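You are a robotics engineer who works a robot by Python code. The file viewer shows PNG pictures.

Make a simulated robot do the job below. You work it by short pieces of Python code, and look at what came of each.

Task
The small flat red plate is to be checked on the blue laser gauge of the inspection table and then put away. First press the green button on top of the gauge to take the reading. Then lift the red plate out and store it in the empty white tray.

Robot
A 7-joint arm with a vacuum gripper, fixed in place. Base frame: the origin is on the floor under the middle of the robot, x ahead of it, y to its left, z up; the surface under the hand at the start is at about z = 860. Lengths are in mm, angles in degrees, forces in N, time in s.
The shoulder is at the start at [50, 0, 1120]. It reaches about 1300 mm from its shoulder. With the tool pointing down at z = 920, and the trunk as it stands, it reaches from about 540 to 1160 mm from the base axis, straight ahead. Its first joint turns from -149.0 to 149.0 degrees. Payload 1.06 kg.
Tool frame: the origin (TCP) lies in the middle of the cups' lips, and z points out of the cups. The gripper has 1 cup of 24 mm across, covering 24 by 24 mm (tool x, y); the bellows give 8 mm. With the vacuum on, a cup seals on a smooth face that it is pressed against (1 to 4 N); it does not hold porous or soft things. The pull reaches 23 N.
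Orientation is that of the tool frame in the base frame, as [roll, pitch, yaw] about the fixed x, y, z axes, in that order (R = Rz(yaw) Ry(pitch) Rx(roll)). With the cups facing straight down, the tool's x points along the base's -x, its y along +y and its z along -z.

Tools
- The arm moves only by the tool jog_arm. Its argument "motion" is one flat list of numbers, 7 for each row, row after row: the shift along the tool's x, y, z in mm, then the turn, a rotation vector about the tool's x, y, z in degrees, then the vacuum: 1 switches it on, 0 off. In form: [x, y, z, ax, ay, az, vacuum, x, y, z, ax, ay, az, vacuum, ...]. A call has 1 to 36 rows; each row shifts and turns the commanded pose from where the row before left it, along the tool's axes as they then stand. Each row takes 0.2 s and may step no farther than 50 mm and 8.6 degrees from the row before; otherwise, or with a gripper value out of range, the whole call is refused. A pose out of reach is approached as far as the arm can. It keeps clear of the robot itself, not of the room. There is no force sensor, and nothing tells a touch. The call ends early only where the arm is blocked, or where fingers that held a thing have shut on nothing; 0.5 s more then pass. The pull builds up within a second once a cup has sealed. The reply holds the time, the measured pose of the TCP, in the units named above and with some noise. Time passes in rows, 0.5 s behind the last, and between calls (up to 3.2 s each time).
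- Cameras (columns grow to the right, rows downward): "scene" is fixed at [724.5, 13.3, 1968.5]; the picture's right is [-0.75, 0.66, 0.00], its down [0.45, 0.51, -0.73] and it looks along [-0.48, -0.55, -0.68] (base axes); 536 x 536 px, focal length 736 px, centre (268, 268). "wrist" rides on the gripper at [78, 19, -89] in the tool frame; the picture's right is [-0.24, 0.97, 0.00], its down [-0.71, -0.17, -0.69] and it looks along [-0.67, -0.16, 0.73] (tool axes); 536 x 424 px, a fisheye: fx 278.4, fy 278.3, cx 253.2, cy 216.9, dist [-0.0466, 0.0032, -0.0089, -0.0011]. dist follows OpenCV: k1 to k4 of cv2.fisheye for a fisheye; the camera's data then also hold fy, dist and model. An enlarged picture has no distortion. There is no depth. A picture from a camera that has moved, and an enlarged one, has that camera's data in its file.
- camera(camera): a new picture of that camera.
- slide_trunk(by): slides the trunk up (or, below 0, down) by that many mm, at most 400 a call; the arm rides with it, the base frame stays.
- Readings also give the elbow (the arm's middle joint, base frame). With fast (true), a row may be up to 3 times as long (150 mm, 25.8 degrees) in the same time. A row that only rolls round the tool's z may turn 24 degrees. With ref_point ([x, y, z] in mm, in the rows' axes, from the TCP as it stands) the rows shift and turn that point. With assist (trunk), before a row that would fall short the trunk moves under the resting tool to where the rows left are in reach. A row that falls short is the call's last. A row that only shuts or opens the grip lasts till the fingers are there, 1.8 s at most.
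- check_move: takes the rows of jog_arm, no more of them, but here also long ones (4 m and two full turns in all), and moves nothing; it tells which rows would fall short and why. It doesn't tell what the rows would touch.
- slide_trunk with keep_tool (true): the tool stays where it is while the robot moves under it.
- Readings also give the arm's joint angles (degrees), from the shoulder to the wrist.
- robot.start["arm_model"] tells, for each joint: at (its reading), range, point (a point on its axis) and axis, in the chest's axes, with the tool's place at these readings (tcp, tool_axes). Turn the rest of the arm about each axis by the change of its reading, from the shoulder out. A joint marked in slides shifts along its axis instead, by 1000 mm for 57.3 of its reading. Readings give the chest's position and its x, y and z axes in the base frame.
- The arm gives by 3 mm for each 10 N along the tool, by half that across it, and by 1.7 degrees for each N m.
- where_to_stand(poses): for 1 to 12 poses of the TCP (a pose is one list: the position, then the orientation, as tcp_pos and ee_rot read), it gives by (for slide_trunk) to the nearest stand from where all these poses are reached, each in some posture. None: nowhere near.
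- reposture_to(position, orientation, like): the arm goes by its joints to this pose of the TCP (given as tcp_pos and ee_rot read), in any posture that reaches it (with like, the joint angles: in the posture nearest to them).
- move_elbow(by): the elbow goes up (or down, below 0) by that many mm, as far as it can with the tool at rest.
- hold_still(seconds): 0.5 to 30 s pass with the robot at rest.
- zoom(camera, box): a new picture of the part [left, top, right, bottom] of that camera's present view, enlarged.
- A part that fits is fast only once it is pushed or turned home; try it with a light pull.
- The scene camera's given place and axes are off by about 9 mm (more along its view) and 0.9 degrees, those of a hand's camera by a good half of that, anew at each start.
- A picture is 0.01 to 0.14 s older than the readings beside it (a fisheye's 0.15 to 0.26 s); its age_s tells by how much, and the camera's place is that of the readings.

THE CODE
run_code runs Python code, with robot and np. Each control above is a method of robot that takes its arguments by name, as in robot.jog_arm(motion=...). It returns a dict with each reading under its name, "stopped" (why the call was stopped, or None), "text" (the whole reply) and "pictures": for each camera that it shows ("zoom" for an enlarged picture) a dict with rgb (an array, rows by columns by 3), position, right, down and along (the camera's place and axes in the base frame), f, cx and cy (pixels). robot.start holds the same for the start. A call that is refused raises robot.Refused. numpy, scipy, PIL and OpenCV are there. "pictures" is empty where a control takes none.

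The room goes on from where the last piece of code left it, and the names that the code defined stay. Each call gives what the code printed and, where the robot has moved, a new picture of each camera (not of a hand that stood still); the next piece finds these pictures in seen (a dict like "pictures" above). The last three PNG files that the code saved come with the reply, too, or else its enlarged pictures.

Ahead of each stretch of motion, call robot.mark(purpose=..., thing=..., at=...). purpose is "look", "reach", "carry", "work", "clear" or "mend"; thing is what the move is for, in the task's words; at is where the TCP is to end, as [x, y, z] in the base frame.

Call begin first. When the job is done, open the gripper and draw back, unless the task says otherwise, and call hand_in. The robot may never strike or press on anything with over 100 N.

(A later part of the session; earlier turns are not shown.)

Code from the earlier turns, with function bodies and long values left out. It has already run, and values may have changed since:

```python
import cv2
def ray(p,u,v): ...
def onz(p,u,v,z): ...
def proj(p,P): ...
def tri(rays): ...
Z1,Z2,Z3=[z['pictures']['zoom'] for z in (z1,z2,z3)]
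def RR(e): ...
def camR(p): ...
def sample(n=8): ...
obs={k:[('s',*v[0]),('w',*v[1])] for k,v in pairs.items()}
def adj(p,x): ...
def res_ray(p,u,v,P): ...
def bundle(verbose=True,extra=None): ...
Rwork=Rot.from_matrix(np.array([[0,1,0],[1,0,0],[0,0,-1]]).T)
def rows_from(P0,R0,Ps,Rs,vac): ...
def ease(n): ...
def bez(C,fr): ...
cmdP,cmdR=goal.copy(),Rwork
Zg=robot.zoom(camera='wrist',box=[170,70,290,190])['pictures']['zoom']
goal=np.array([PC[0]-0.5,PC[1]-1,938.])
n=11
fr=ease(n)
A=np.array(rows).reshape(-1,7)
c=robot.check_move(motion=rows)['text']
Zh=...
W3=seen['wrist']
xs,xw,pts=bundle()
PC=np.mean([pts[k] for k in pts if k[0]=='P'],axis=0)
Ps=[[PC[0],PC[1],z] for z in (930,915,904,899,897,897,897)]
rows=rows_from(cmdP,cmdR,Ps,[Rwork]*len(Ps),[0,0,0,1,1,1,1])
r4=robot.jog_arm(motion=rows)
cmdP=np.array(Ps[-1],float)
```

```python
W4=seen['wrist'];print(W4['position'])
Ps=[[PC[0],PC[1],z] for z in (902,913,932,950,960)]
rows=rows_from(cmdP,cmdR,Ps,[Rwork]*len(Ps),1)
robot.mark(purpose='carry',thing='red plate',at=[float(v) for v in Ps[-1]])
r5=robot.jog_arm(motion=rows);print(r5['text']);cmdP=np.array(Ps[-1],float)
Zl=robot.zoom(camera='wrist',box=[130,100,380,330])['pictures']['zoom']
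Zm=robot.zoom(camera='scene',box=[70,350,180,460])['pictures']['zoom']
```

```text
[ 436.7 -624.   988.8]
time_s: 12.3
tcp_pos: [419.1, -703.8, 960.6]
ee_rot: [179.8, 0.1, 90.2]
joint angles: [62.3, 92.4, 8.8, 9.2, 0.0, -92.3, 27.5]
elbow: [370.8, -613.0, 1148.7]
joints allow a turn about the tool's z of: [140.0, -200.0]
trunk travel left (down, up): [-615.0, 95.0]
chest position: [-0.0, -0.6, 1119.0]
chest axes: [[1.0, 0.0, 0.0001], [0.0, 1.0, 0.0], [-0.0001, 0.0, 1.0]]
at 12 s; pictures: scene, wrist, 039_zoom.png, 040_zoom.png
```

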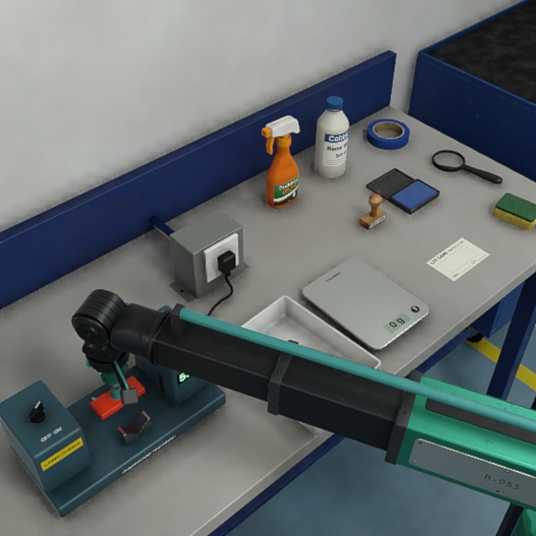

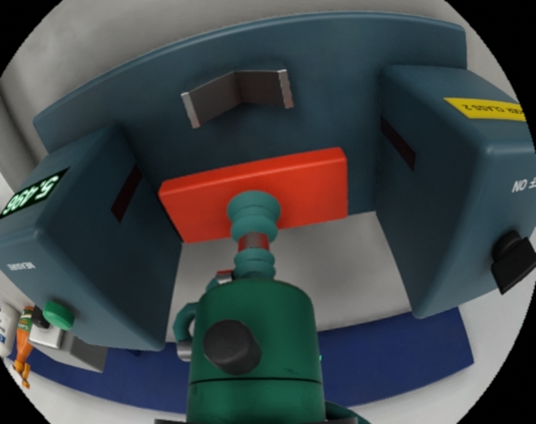

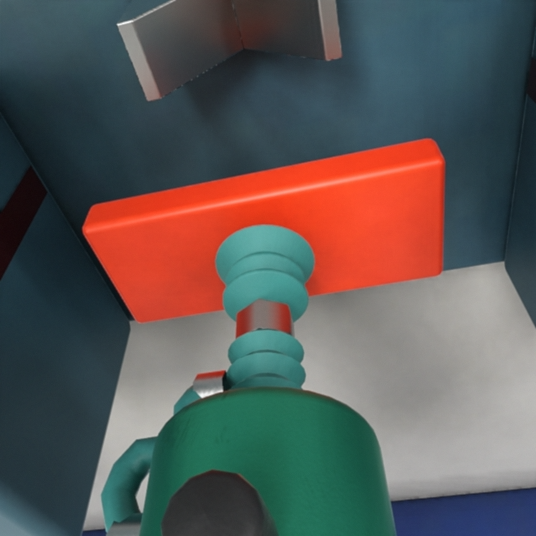

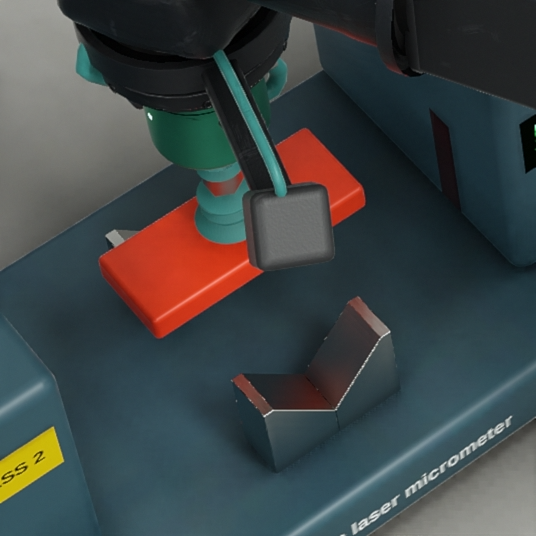

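```python
TC=np.mean([pts[k] for k in pts if k.startswith('tray')],axis=0);print(TC)
goal=np.array([TC[0],TC[1],915.])
n=18;fr=ease(n)
Ps=bez([cmdP,[cmdP[0],cmdP[1],1060],[400,-680,1090],[130,goal[1]-5,1075],[goal[0],goal[1],1030],goal],fr)
print(Ps)
# clearance of plate box to the button tower (incl. button height)
lo=np.array([245,-785,860]);hi=np.array([339,-658,1015])
dense=np.vstack([np.linspace(a,b,10) for a,b in zip(np.vstack([cmdP,Ps[:-1]]),Ps)])
cl=min(np.linalg.norm(np.maximum(0,np.maximum(lo-(p+[44,19,5]),(p-[44,19,9])-hi))) for p in dense);print('clearance',cl)
rows=rows_from(cmdP,cmdR,Ps,[Rwork]*n,1)
A=np.array(rows).reshape(-1,7);print(np.linalg.norm(A[:,:3],axis=1).max())
c=robot.check_move(motion=rows)['text'];print(c)
if c.startswith('every') and cl>12:
    robot.mark(purpose='carry',thing='red plate',at=goal.tolist())
    r6=robot.jog_arm(motion=rows);print(r6['text']);cmdP=goal.copy()
    Zn=robot.zoom(camera='scene',box=[210,250,400,440])['pictures']['zoom']
```

```text
[  96.8 -599.4  911.1]
[[ 417.9 -702.2  963.7]
 [ 417.7 -702.   974.6]
 [ 416.2 -700.9  992.4]
 [ 409.9 -697.6 1015.5]
 [ 392.5 -690.  1038.2]
 [ 363.6 -679.  1053.5]
 [ 328.2 -666.6 1061.2]
 [ 289.4 -654.  1063.1]
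 [ 249.3 -641.5 1060.3]
 [ 209.6 -629.7 1052.9]
 [ 172.2 -619.  1040.5]
 [ 139.8 -610.1 1022.2]
 [ 116.1 -604.   997.9]
 [ 103.3 -600.8  971.2]
 [  98.5 -599.8  947.4]
 [  97.1 -599.5  929.6]
 [  96.8 -599.4  918.7]
 [  96.8 -599.4  915. ]]
clearance 16.241340606490546
42.118545176459286
every row is in reach
time_s: 16.3
tcp_pos: [98.9, -600.3, 915.8]
ee_rot: [179.8, 0.1, 90.2]
joint angles: [85.4, 89.0, 3.3, 3.7, 0.1, -88.8, 4.4]
elbow: [90.1, -498.6, 1110.5]
joints allow a turn about the tool's z of: [160.0, -170.0]
trunk travel left (down, up): [-615.0, 95.0]
chest position: [-0.0, -0.6, 1119.0]
chest axes: [[1.0, 0.0, 0.0], [0.0, 1.0, 0.0], [0.0, 0.0, 1.0]]
at 16 s; pictures: scene, wrist, 044_zoom.png
```

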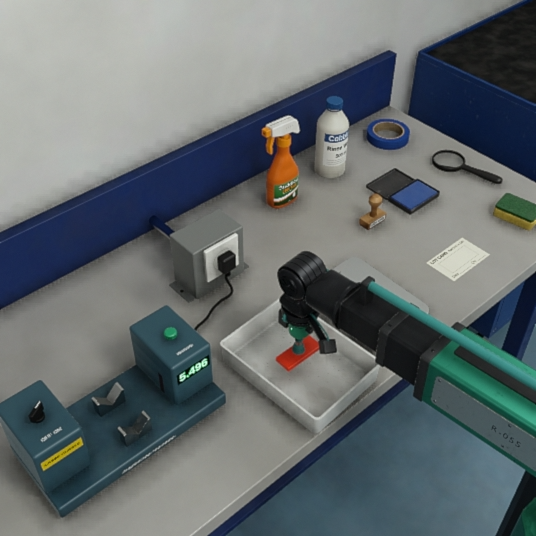

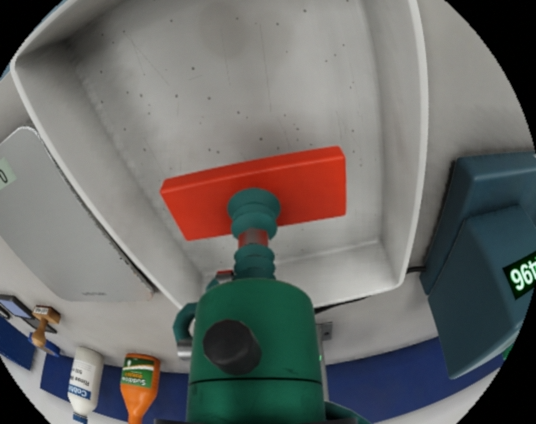

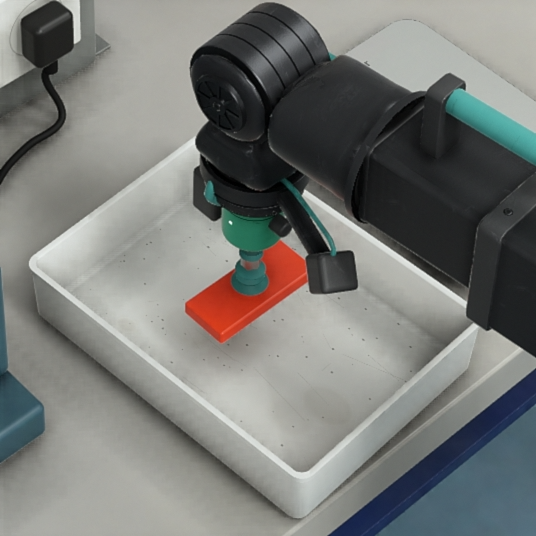

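```python
W6=seen['wrist'];print(W6['position'])
Zo=robot.zoom(camera='scene',box=[275,335,365,425])['pictures']['zoom']
Zp=robot.zoom(camera='wrist',box=[150,0,330,160])['pictures']['zoom']
Zq=robot.zoom(camera='wrist',box=[150,120,360,260])['pictures']['zoom']
def ortho(p,z,X,Y):
    Q=np.stack([X,Y,np.full_like(X,z)],-1)-p['position'];c=Q@camR(p)
    u=p['cx']+p['f']*c[...,0]/c[...,2];v=p['cy']+p['f']*c[...,1]/c[...,2]
    g=cv2.cvtColor(np.asarray(p['rgb'],np.uint8),cv2.COLOR_RGB2GRAY).astype(np.float32)
    return cv2.remap(g,u.astype(np.float32),v.astype(np.float32),cv2.INTER_LINEAR,borderMode=cv2.BORDER_REPLICATE)
X,Y=np.meshgrid(np.arange(55,140,0.3),np.arange(-590,-520,0.3))
hp=lambda g:np.clip(cv2.GaussianBlur(g,(0,0),1.5)-cv2.GaussianBlur(g,(0,0),6),-15,3)
for z in range(856,872,2):
    a=hp(ortho(adj(Zo,xs),z,X,Y));b=hp(ortho(adj(Zp,xw),z,X,Y))
    m=cv2.matchTemplate(a,b[30:-30,30:-30],cv2.TM_CCOEFF_NORMED);_,mx,_,l=cv2.minMaxLoc(m)
    print(z,round(mx,2),(np.array(l)-30)*0.3)
```

```text
[ 115.3 -521.2 1003.3]
856 0.78 [-0.9 -2.1]
858 0.87 [ 0.  -1.8]
860 0.9 [ 0.9 -1.2]
862 0.82 [ 1.8 -0.6]
864 0.69 [ 2.7 -0.3]
866 0.51 [3.3 0. ]
868 0.38 [3.9 0.6]
870 0.3 [4.2 1.5]
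at 16 s; pictures: 046_zoom.png, 047_zoom.png, 048_zoom.png
```

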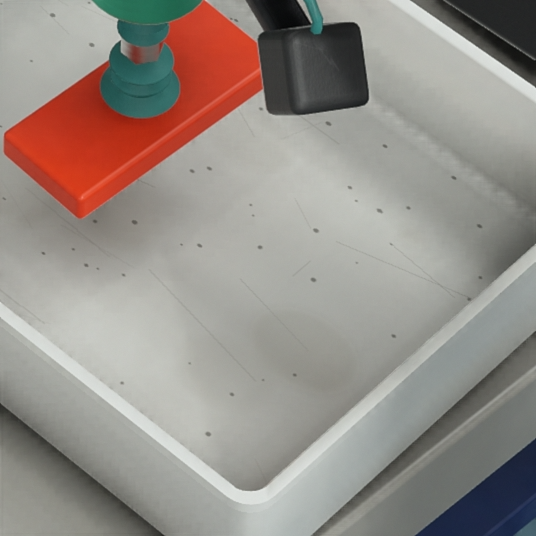

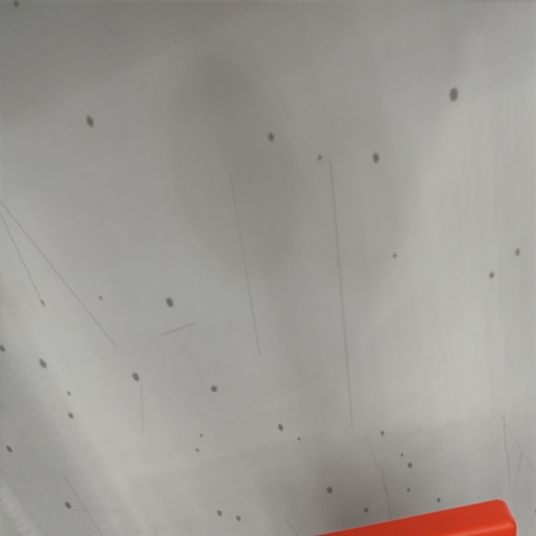

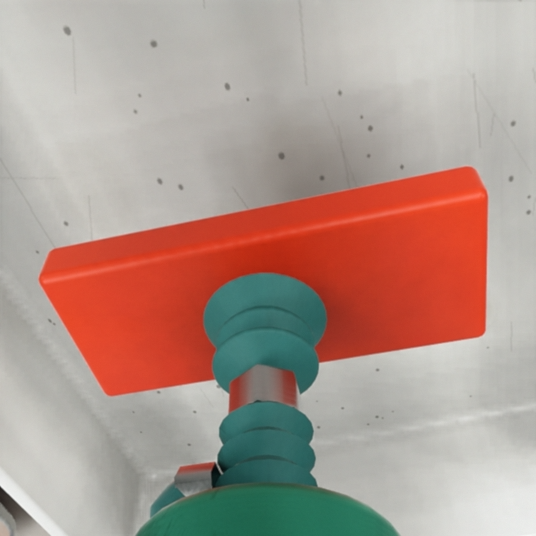

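```python
for a,b in [((80,201),(487,190)),((81,219),(473,166)),((4,135),(486,336)),((314,280),(169,302)),((208,434),(453,94)),((134,222),(329,490)),((380,211),(42,363))]:
    print(*tri([ray(adj(Zo,xs),*a),ray(adj(Zq if b[0]>470 else Zp,xw),*b)]))
top=onz(adj(Zq,xw),486,190,917.5)
print(top,[ (z,onz(adj(Zq,xw),474,166,z)) for z in (904,906,908,910)])
```

```text
[ 140.  -583.1  912.9] [np.float64(0.520343321525394), np.float64(0.5203433215253405)]
[ 139.6 -582.9  904.4] [np.float64(0.3841239080336471), np.float64(0.38412390803377855)]
[ 140.  -617.8  913.3] [np.float64(0.07506532605683876), np.float64(0.0750653260569763)]
[  76.3 -541.9  860.1] [np.float64(0.5526516446542489), np.float64(0.5526516446544655)]
[ 141.5 -522.2  859.4] [np.float64(0.59748190165772), np.float64(0.5974819016578437)]
[ 101.8 -597.1  857.5] [np.float64(0.6534364334406885), np.float64(0.6534364334407721)]
[  42.4 -546.5  862.3] [np.float64(0.5501138633096073), np.float64(0.5501138633095397)]
[ 138.6 -579.4  917.5] [(904, array([ 139.9, -582.7,  904. ])), (906, array([ 139.4, -581.5,  906. ])), (908, array([ 138.9, -580.3,  908. ])), (910, array([ 138.5, -579.1,  910. ]))]
at 16 s; pictures: none, as the robot has not moved
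```

```python
Ps=[[cmdP[0],cmdP[1],z] for z in (908,892,878,871,868.3)]
rows=rows_from(cmdP,cmdR,Ps,[Rwork]*len(Ps),1)
robot.mark(purpose='carry',thing='red plate',at=[float(v) for v in Ps[-1]])
r7=robot.jog_arm(motion=rows);print(r7['text']);cmdP=np.array(Ps[-1],float)
Zr=robot.zoom(camera='scene',box=[260,325,350,415])['pictures']['zoom']
Zs=robot.zoom(camera='wrist',box=[150,120,360,260])['pictures']['zoom'];print(Zs['position'])
```

```text
time_s: 17.5
tcp_pos: [98.0, -599.7, 872.5]
ee_rot: [179.8, 0.2, 90.2]
joint angles: [85.4, 84.8, 3.4, 3.8, 0.1, -84.6, 4.4]
elbow: [91.9, -501.4, 1073.9]
joints allow a turn about the tool's z of: [160.0, -170.0]
trunk travel left (down, up): [-615.0, 95.0]
chest position: [-0.1, 0.8, 1119.2]
chest axes: [[1.0, 0.0, 0.0002], [0.0, 1.0, -0.0005], [-0.0002, 0.0005, 1.0]]
[ 116.6 -521.1  960.3]
at 18 s; pictures: scene, wrist, 050_zoom.png, 051_zoom.png
```

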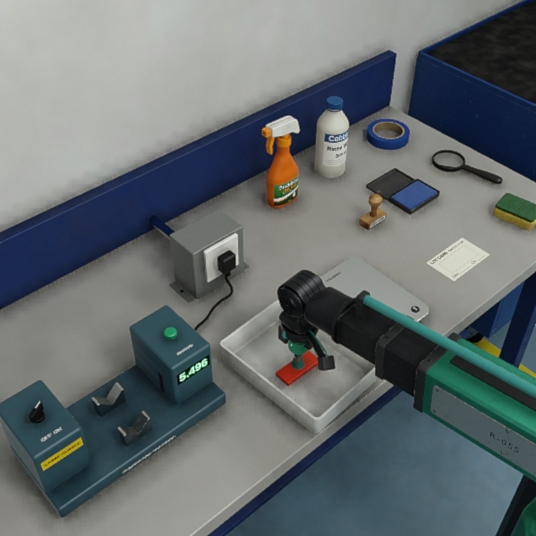

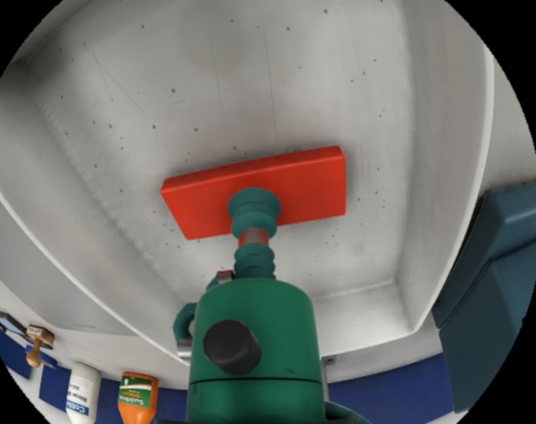

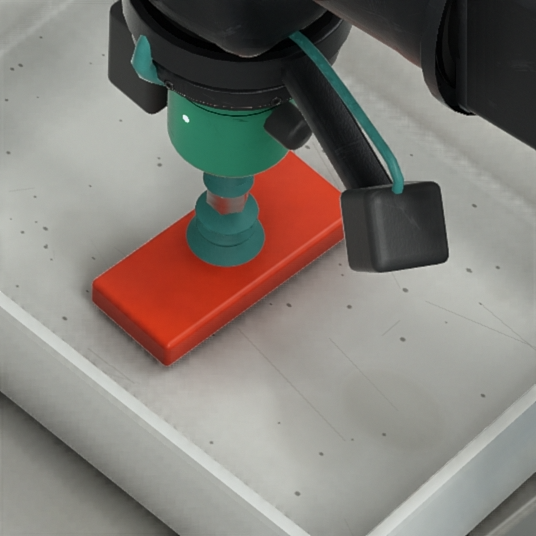

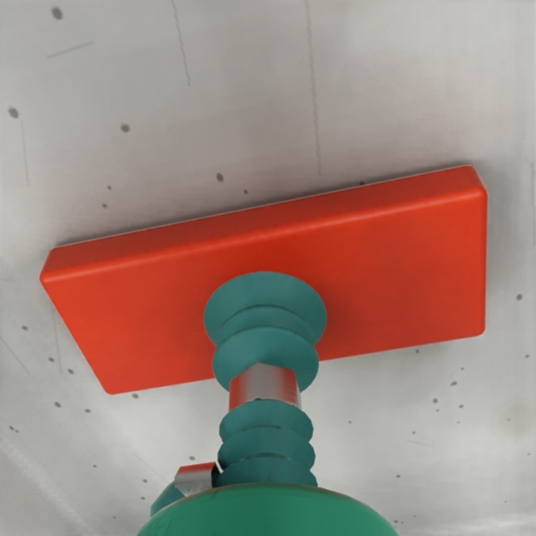

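```python
Ps=[[cmdP[0],cmdP[1],z] for z in (869,870,871,872,879,900,935,975,1005,1020)]
rows=rows_from(cmdP,cmdR,Ps,[Rwork]*len(Ps),0)
robot.mark(purpose='clear',thing='red plate',at=[float(v) for v in Ps[-1]])
r8=robot.jog_arm(motion=rows);print(r8['text']);cmdP=np.array(Ps[-1],float)
Zt=robot.zoom(camera='scene',box=[210,250,440,480])['pictures']['zoom']
Zu=robot.zoom(camera='scene',box=[0,290,240,530])['pictures']['zoom']
```

```text
time_s: 20.8
tcp_pos: [99.5, -600.3, 1020.5]
ee_rot: [179.8, 0.2, 90.2]
joint angles: [85.3, 98.9, 3.5, 3.9, 0.1, -98.7, 4.5]
elbow: [90.4, -502.4, 1200.2]
joints allow a turn about the tool's z of: [160.0, -170.0]
trunk travel left (down, up): [-615.0, 95.0]
chest position: [0.3, 1.3, 1119.0]
chest axes: [[1.0, 0.0, 0.0001], [0.0, 1.0, 0.0001], [-0.0001, -0.0001, 1.0]]
at 21 s; pictures: scene, wrist, 054_zoom.png, 055_zoom.png
```

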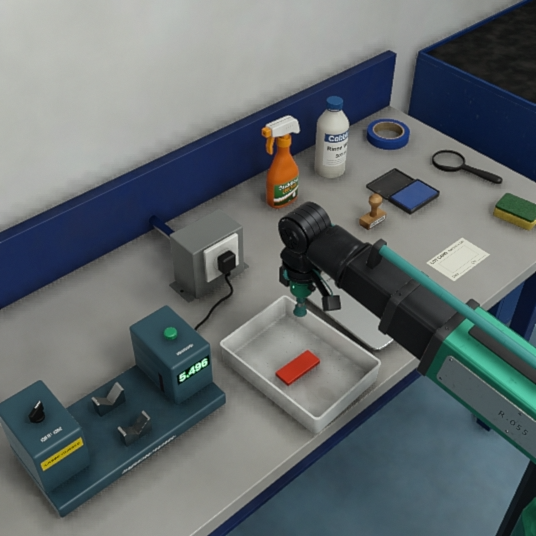

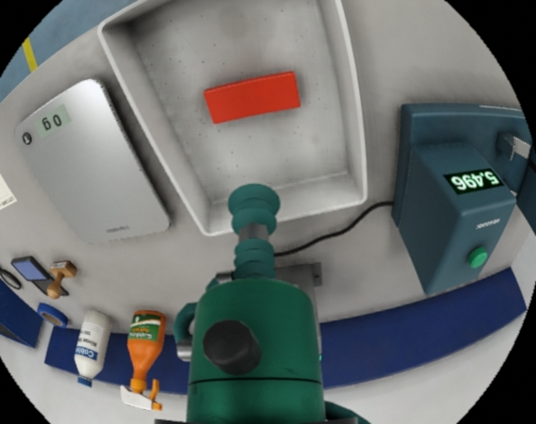

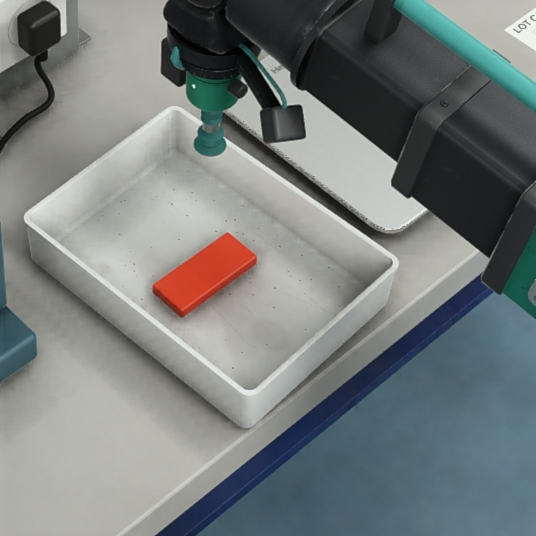

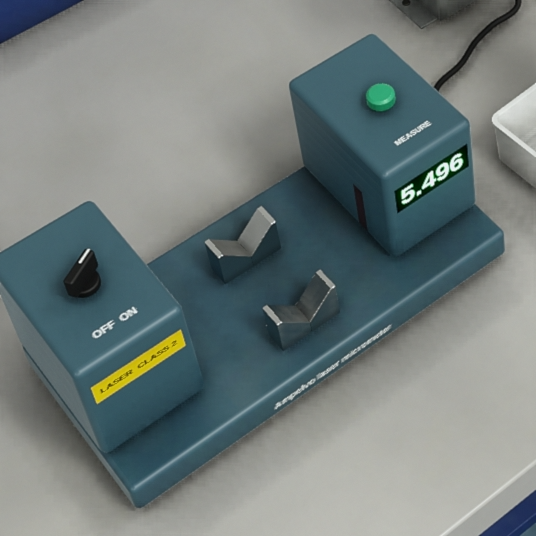

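Request:
hand_in()

```text
Handed in.
```

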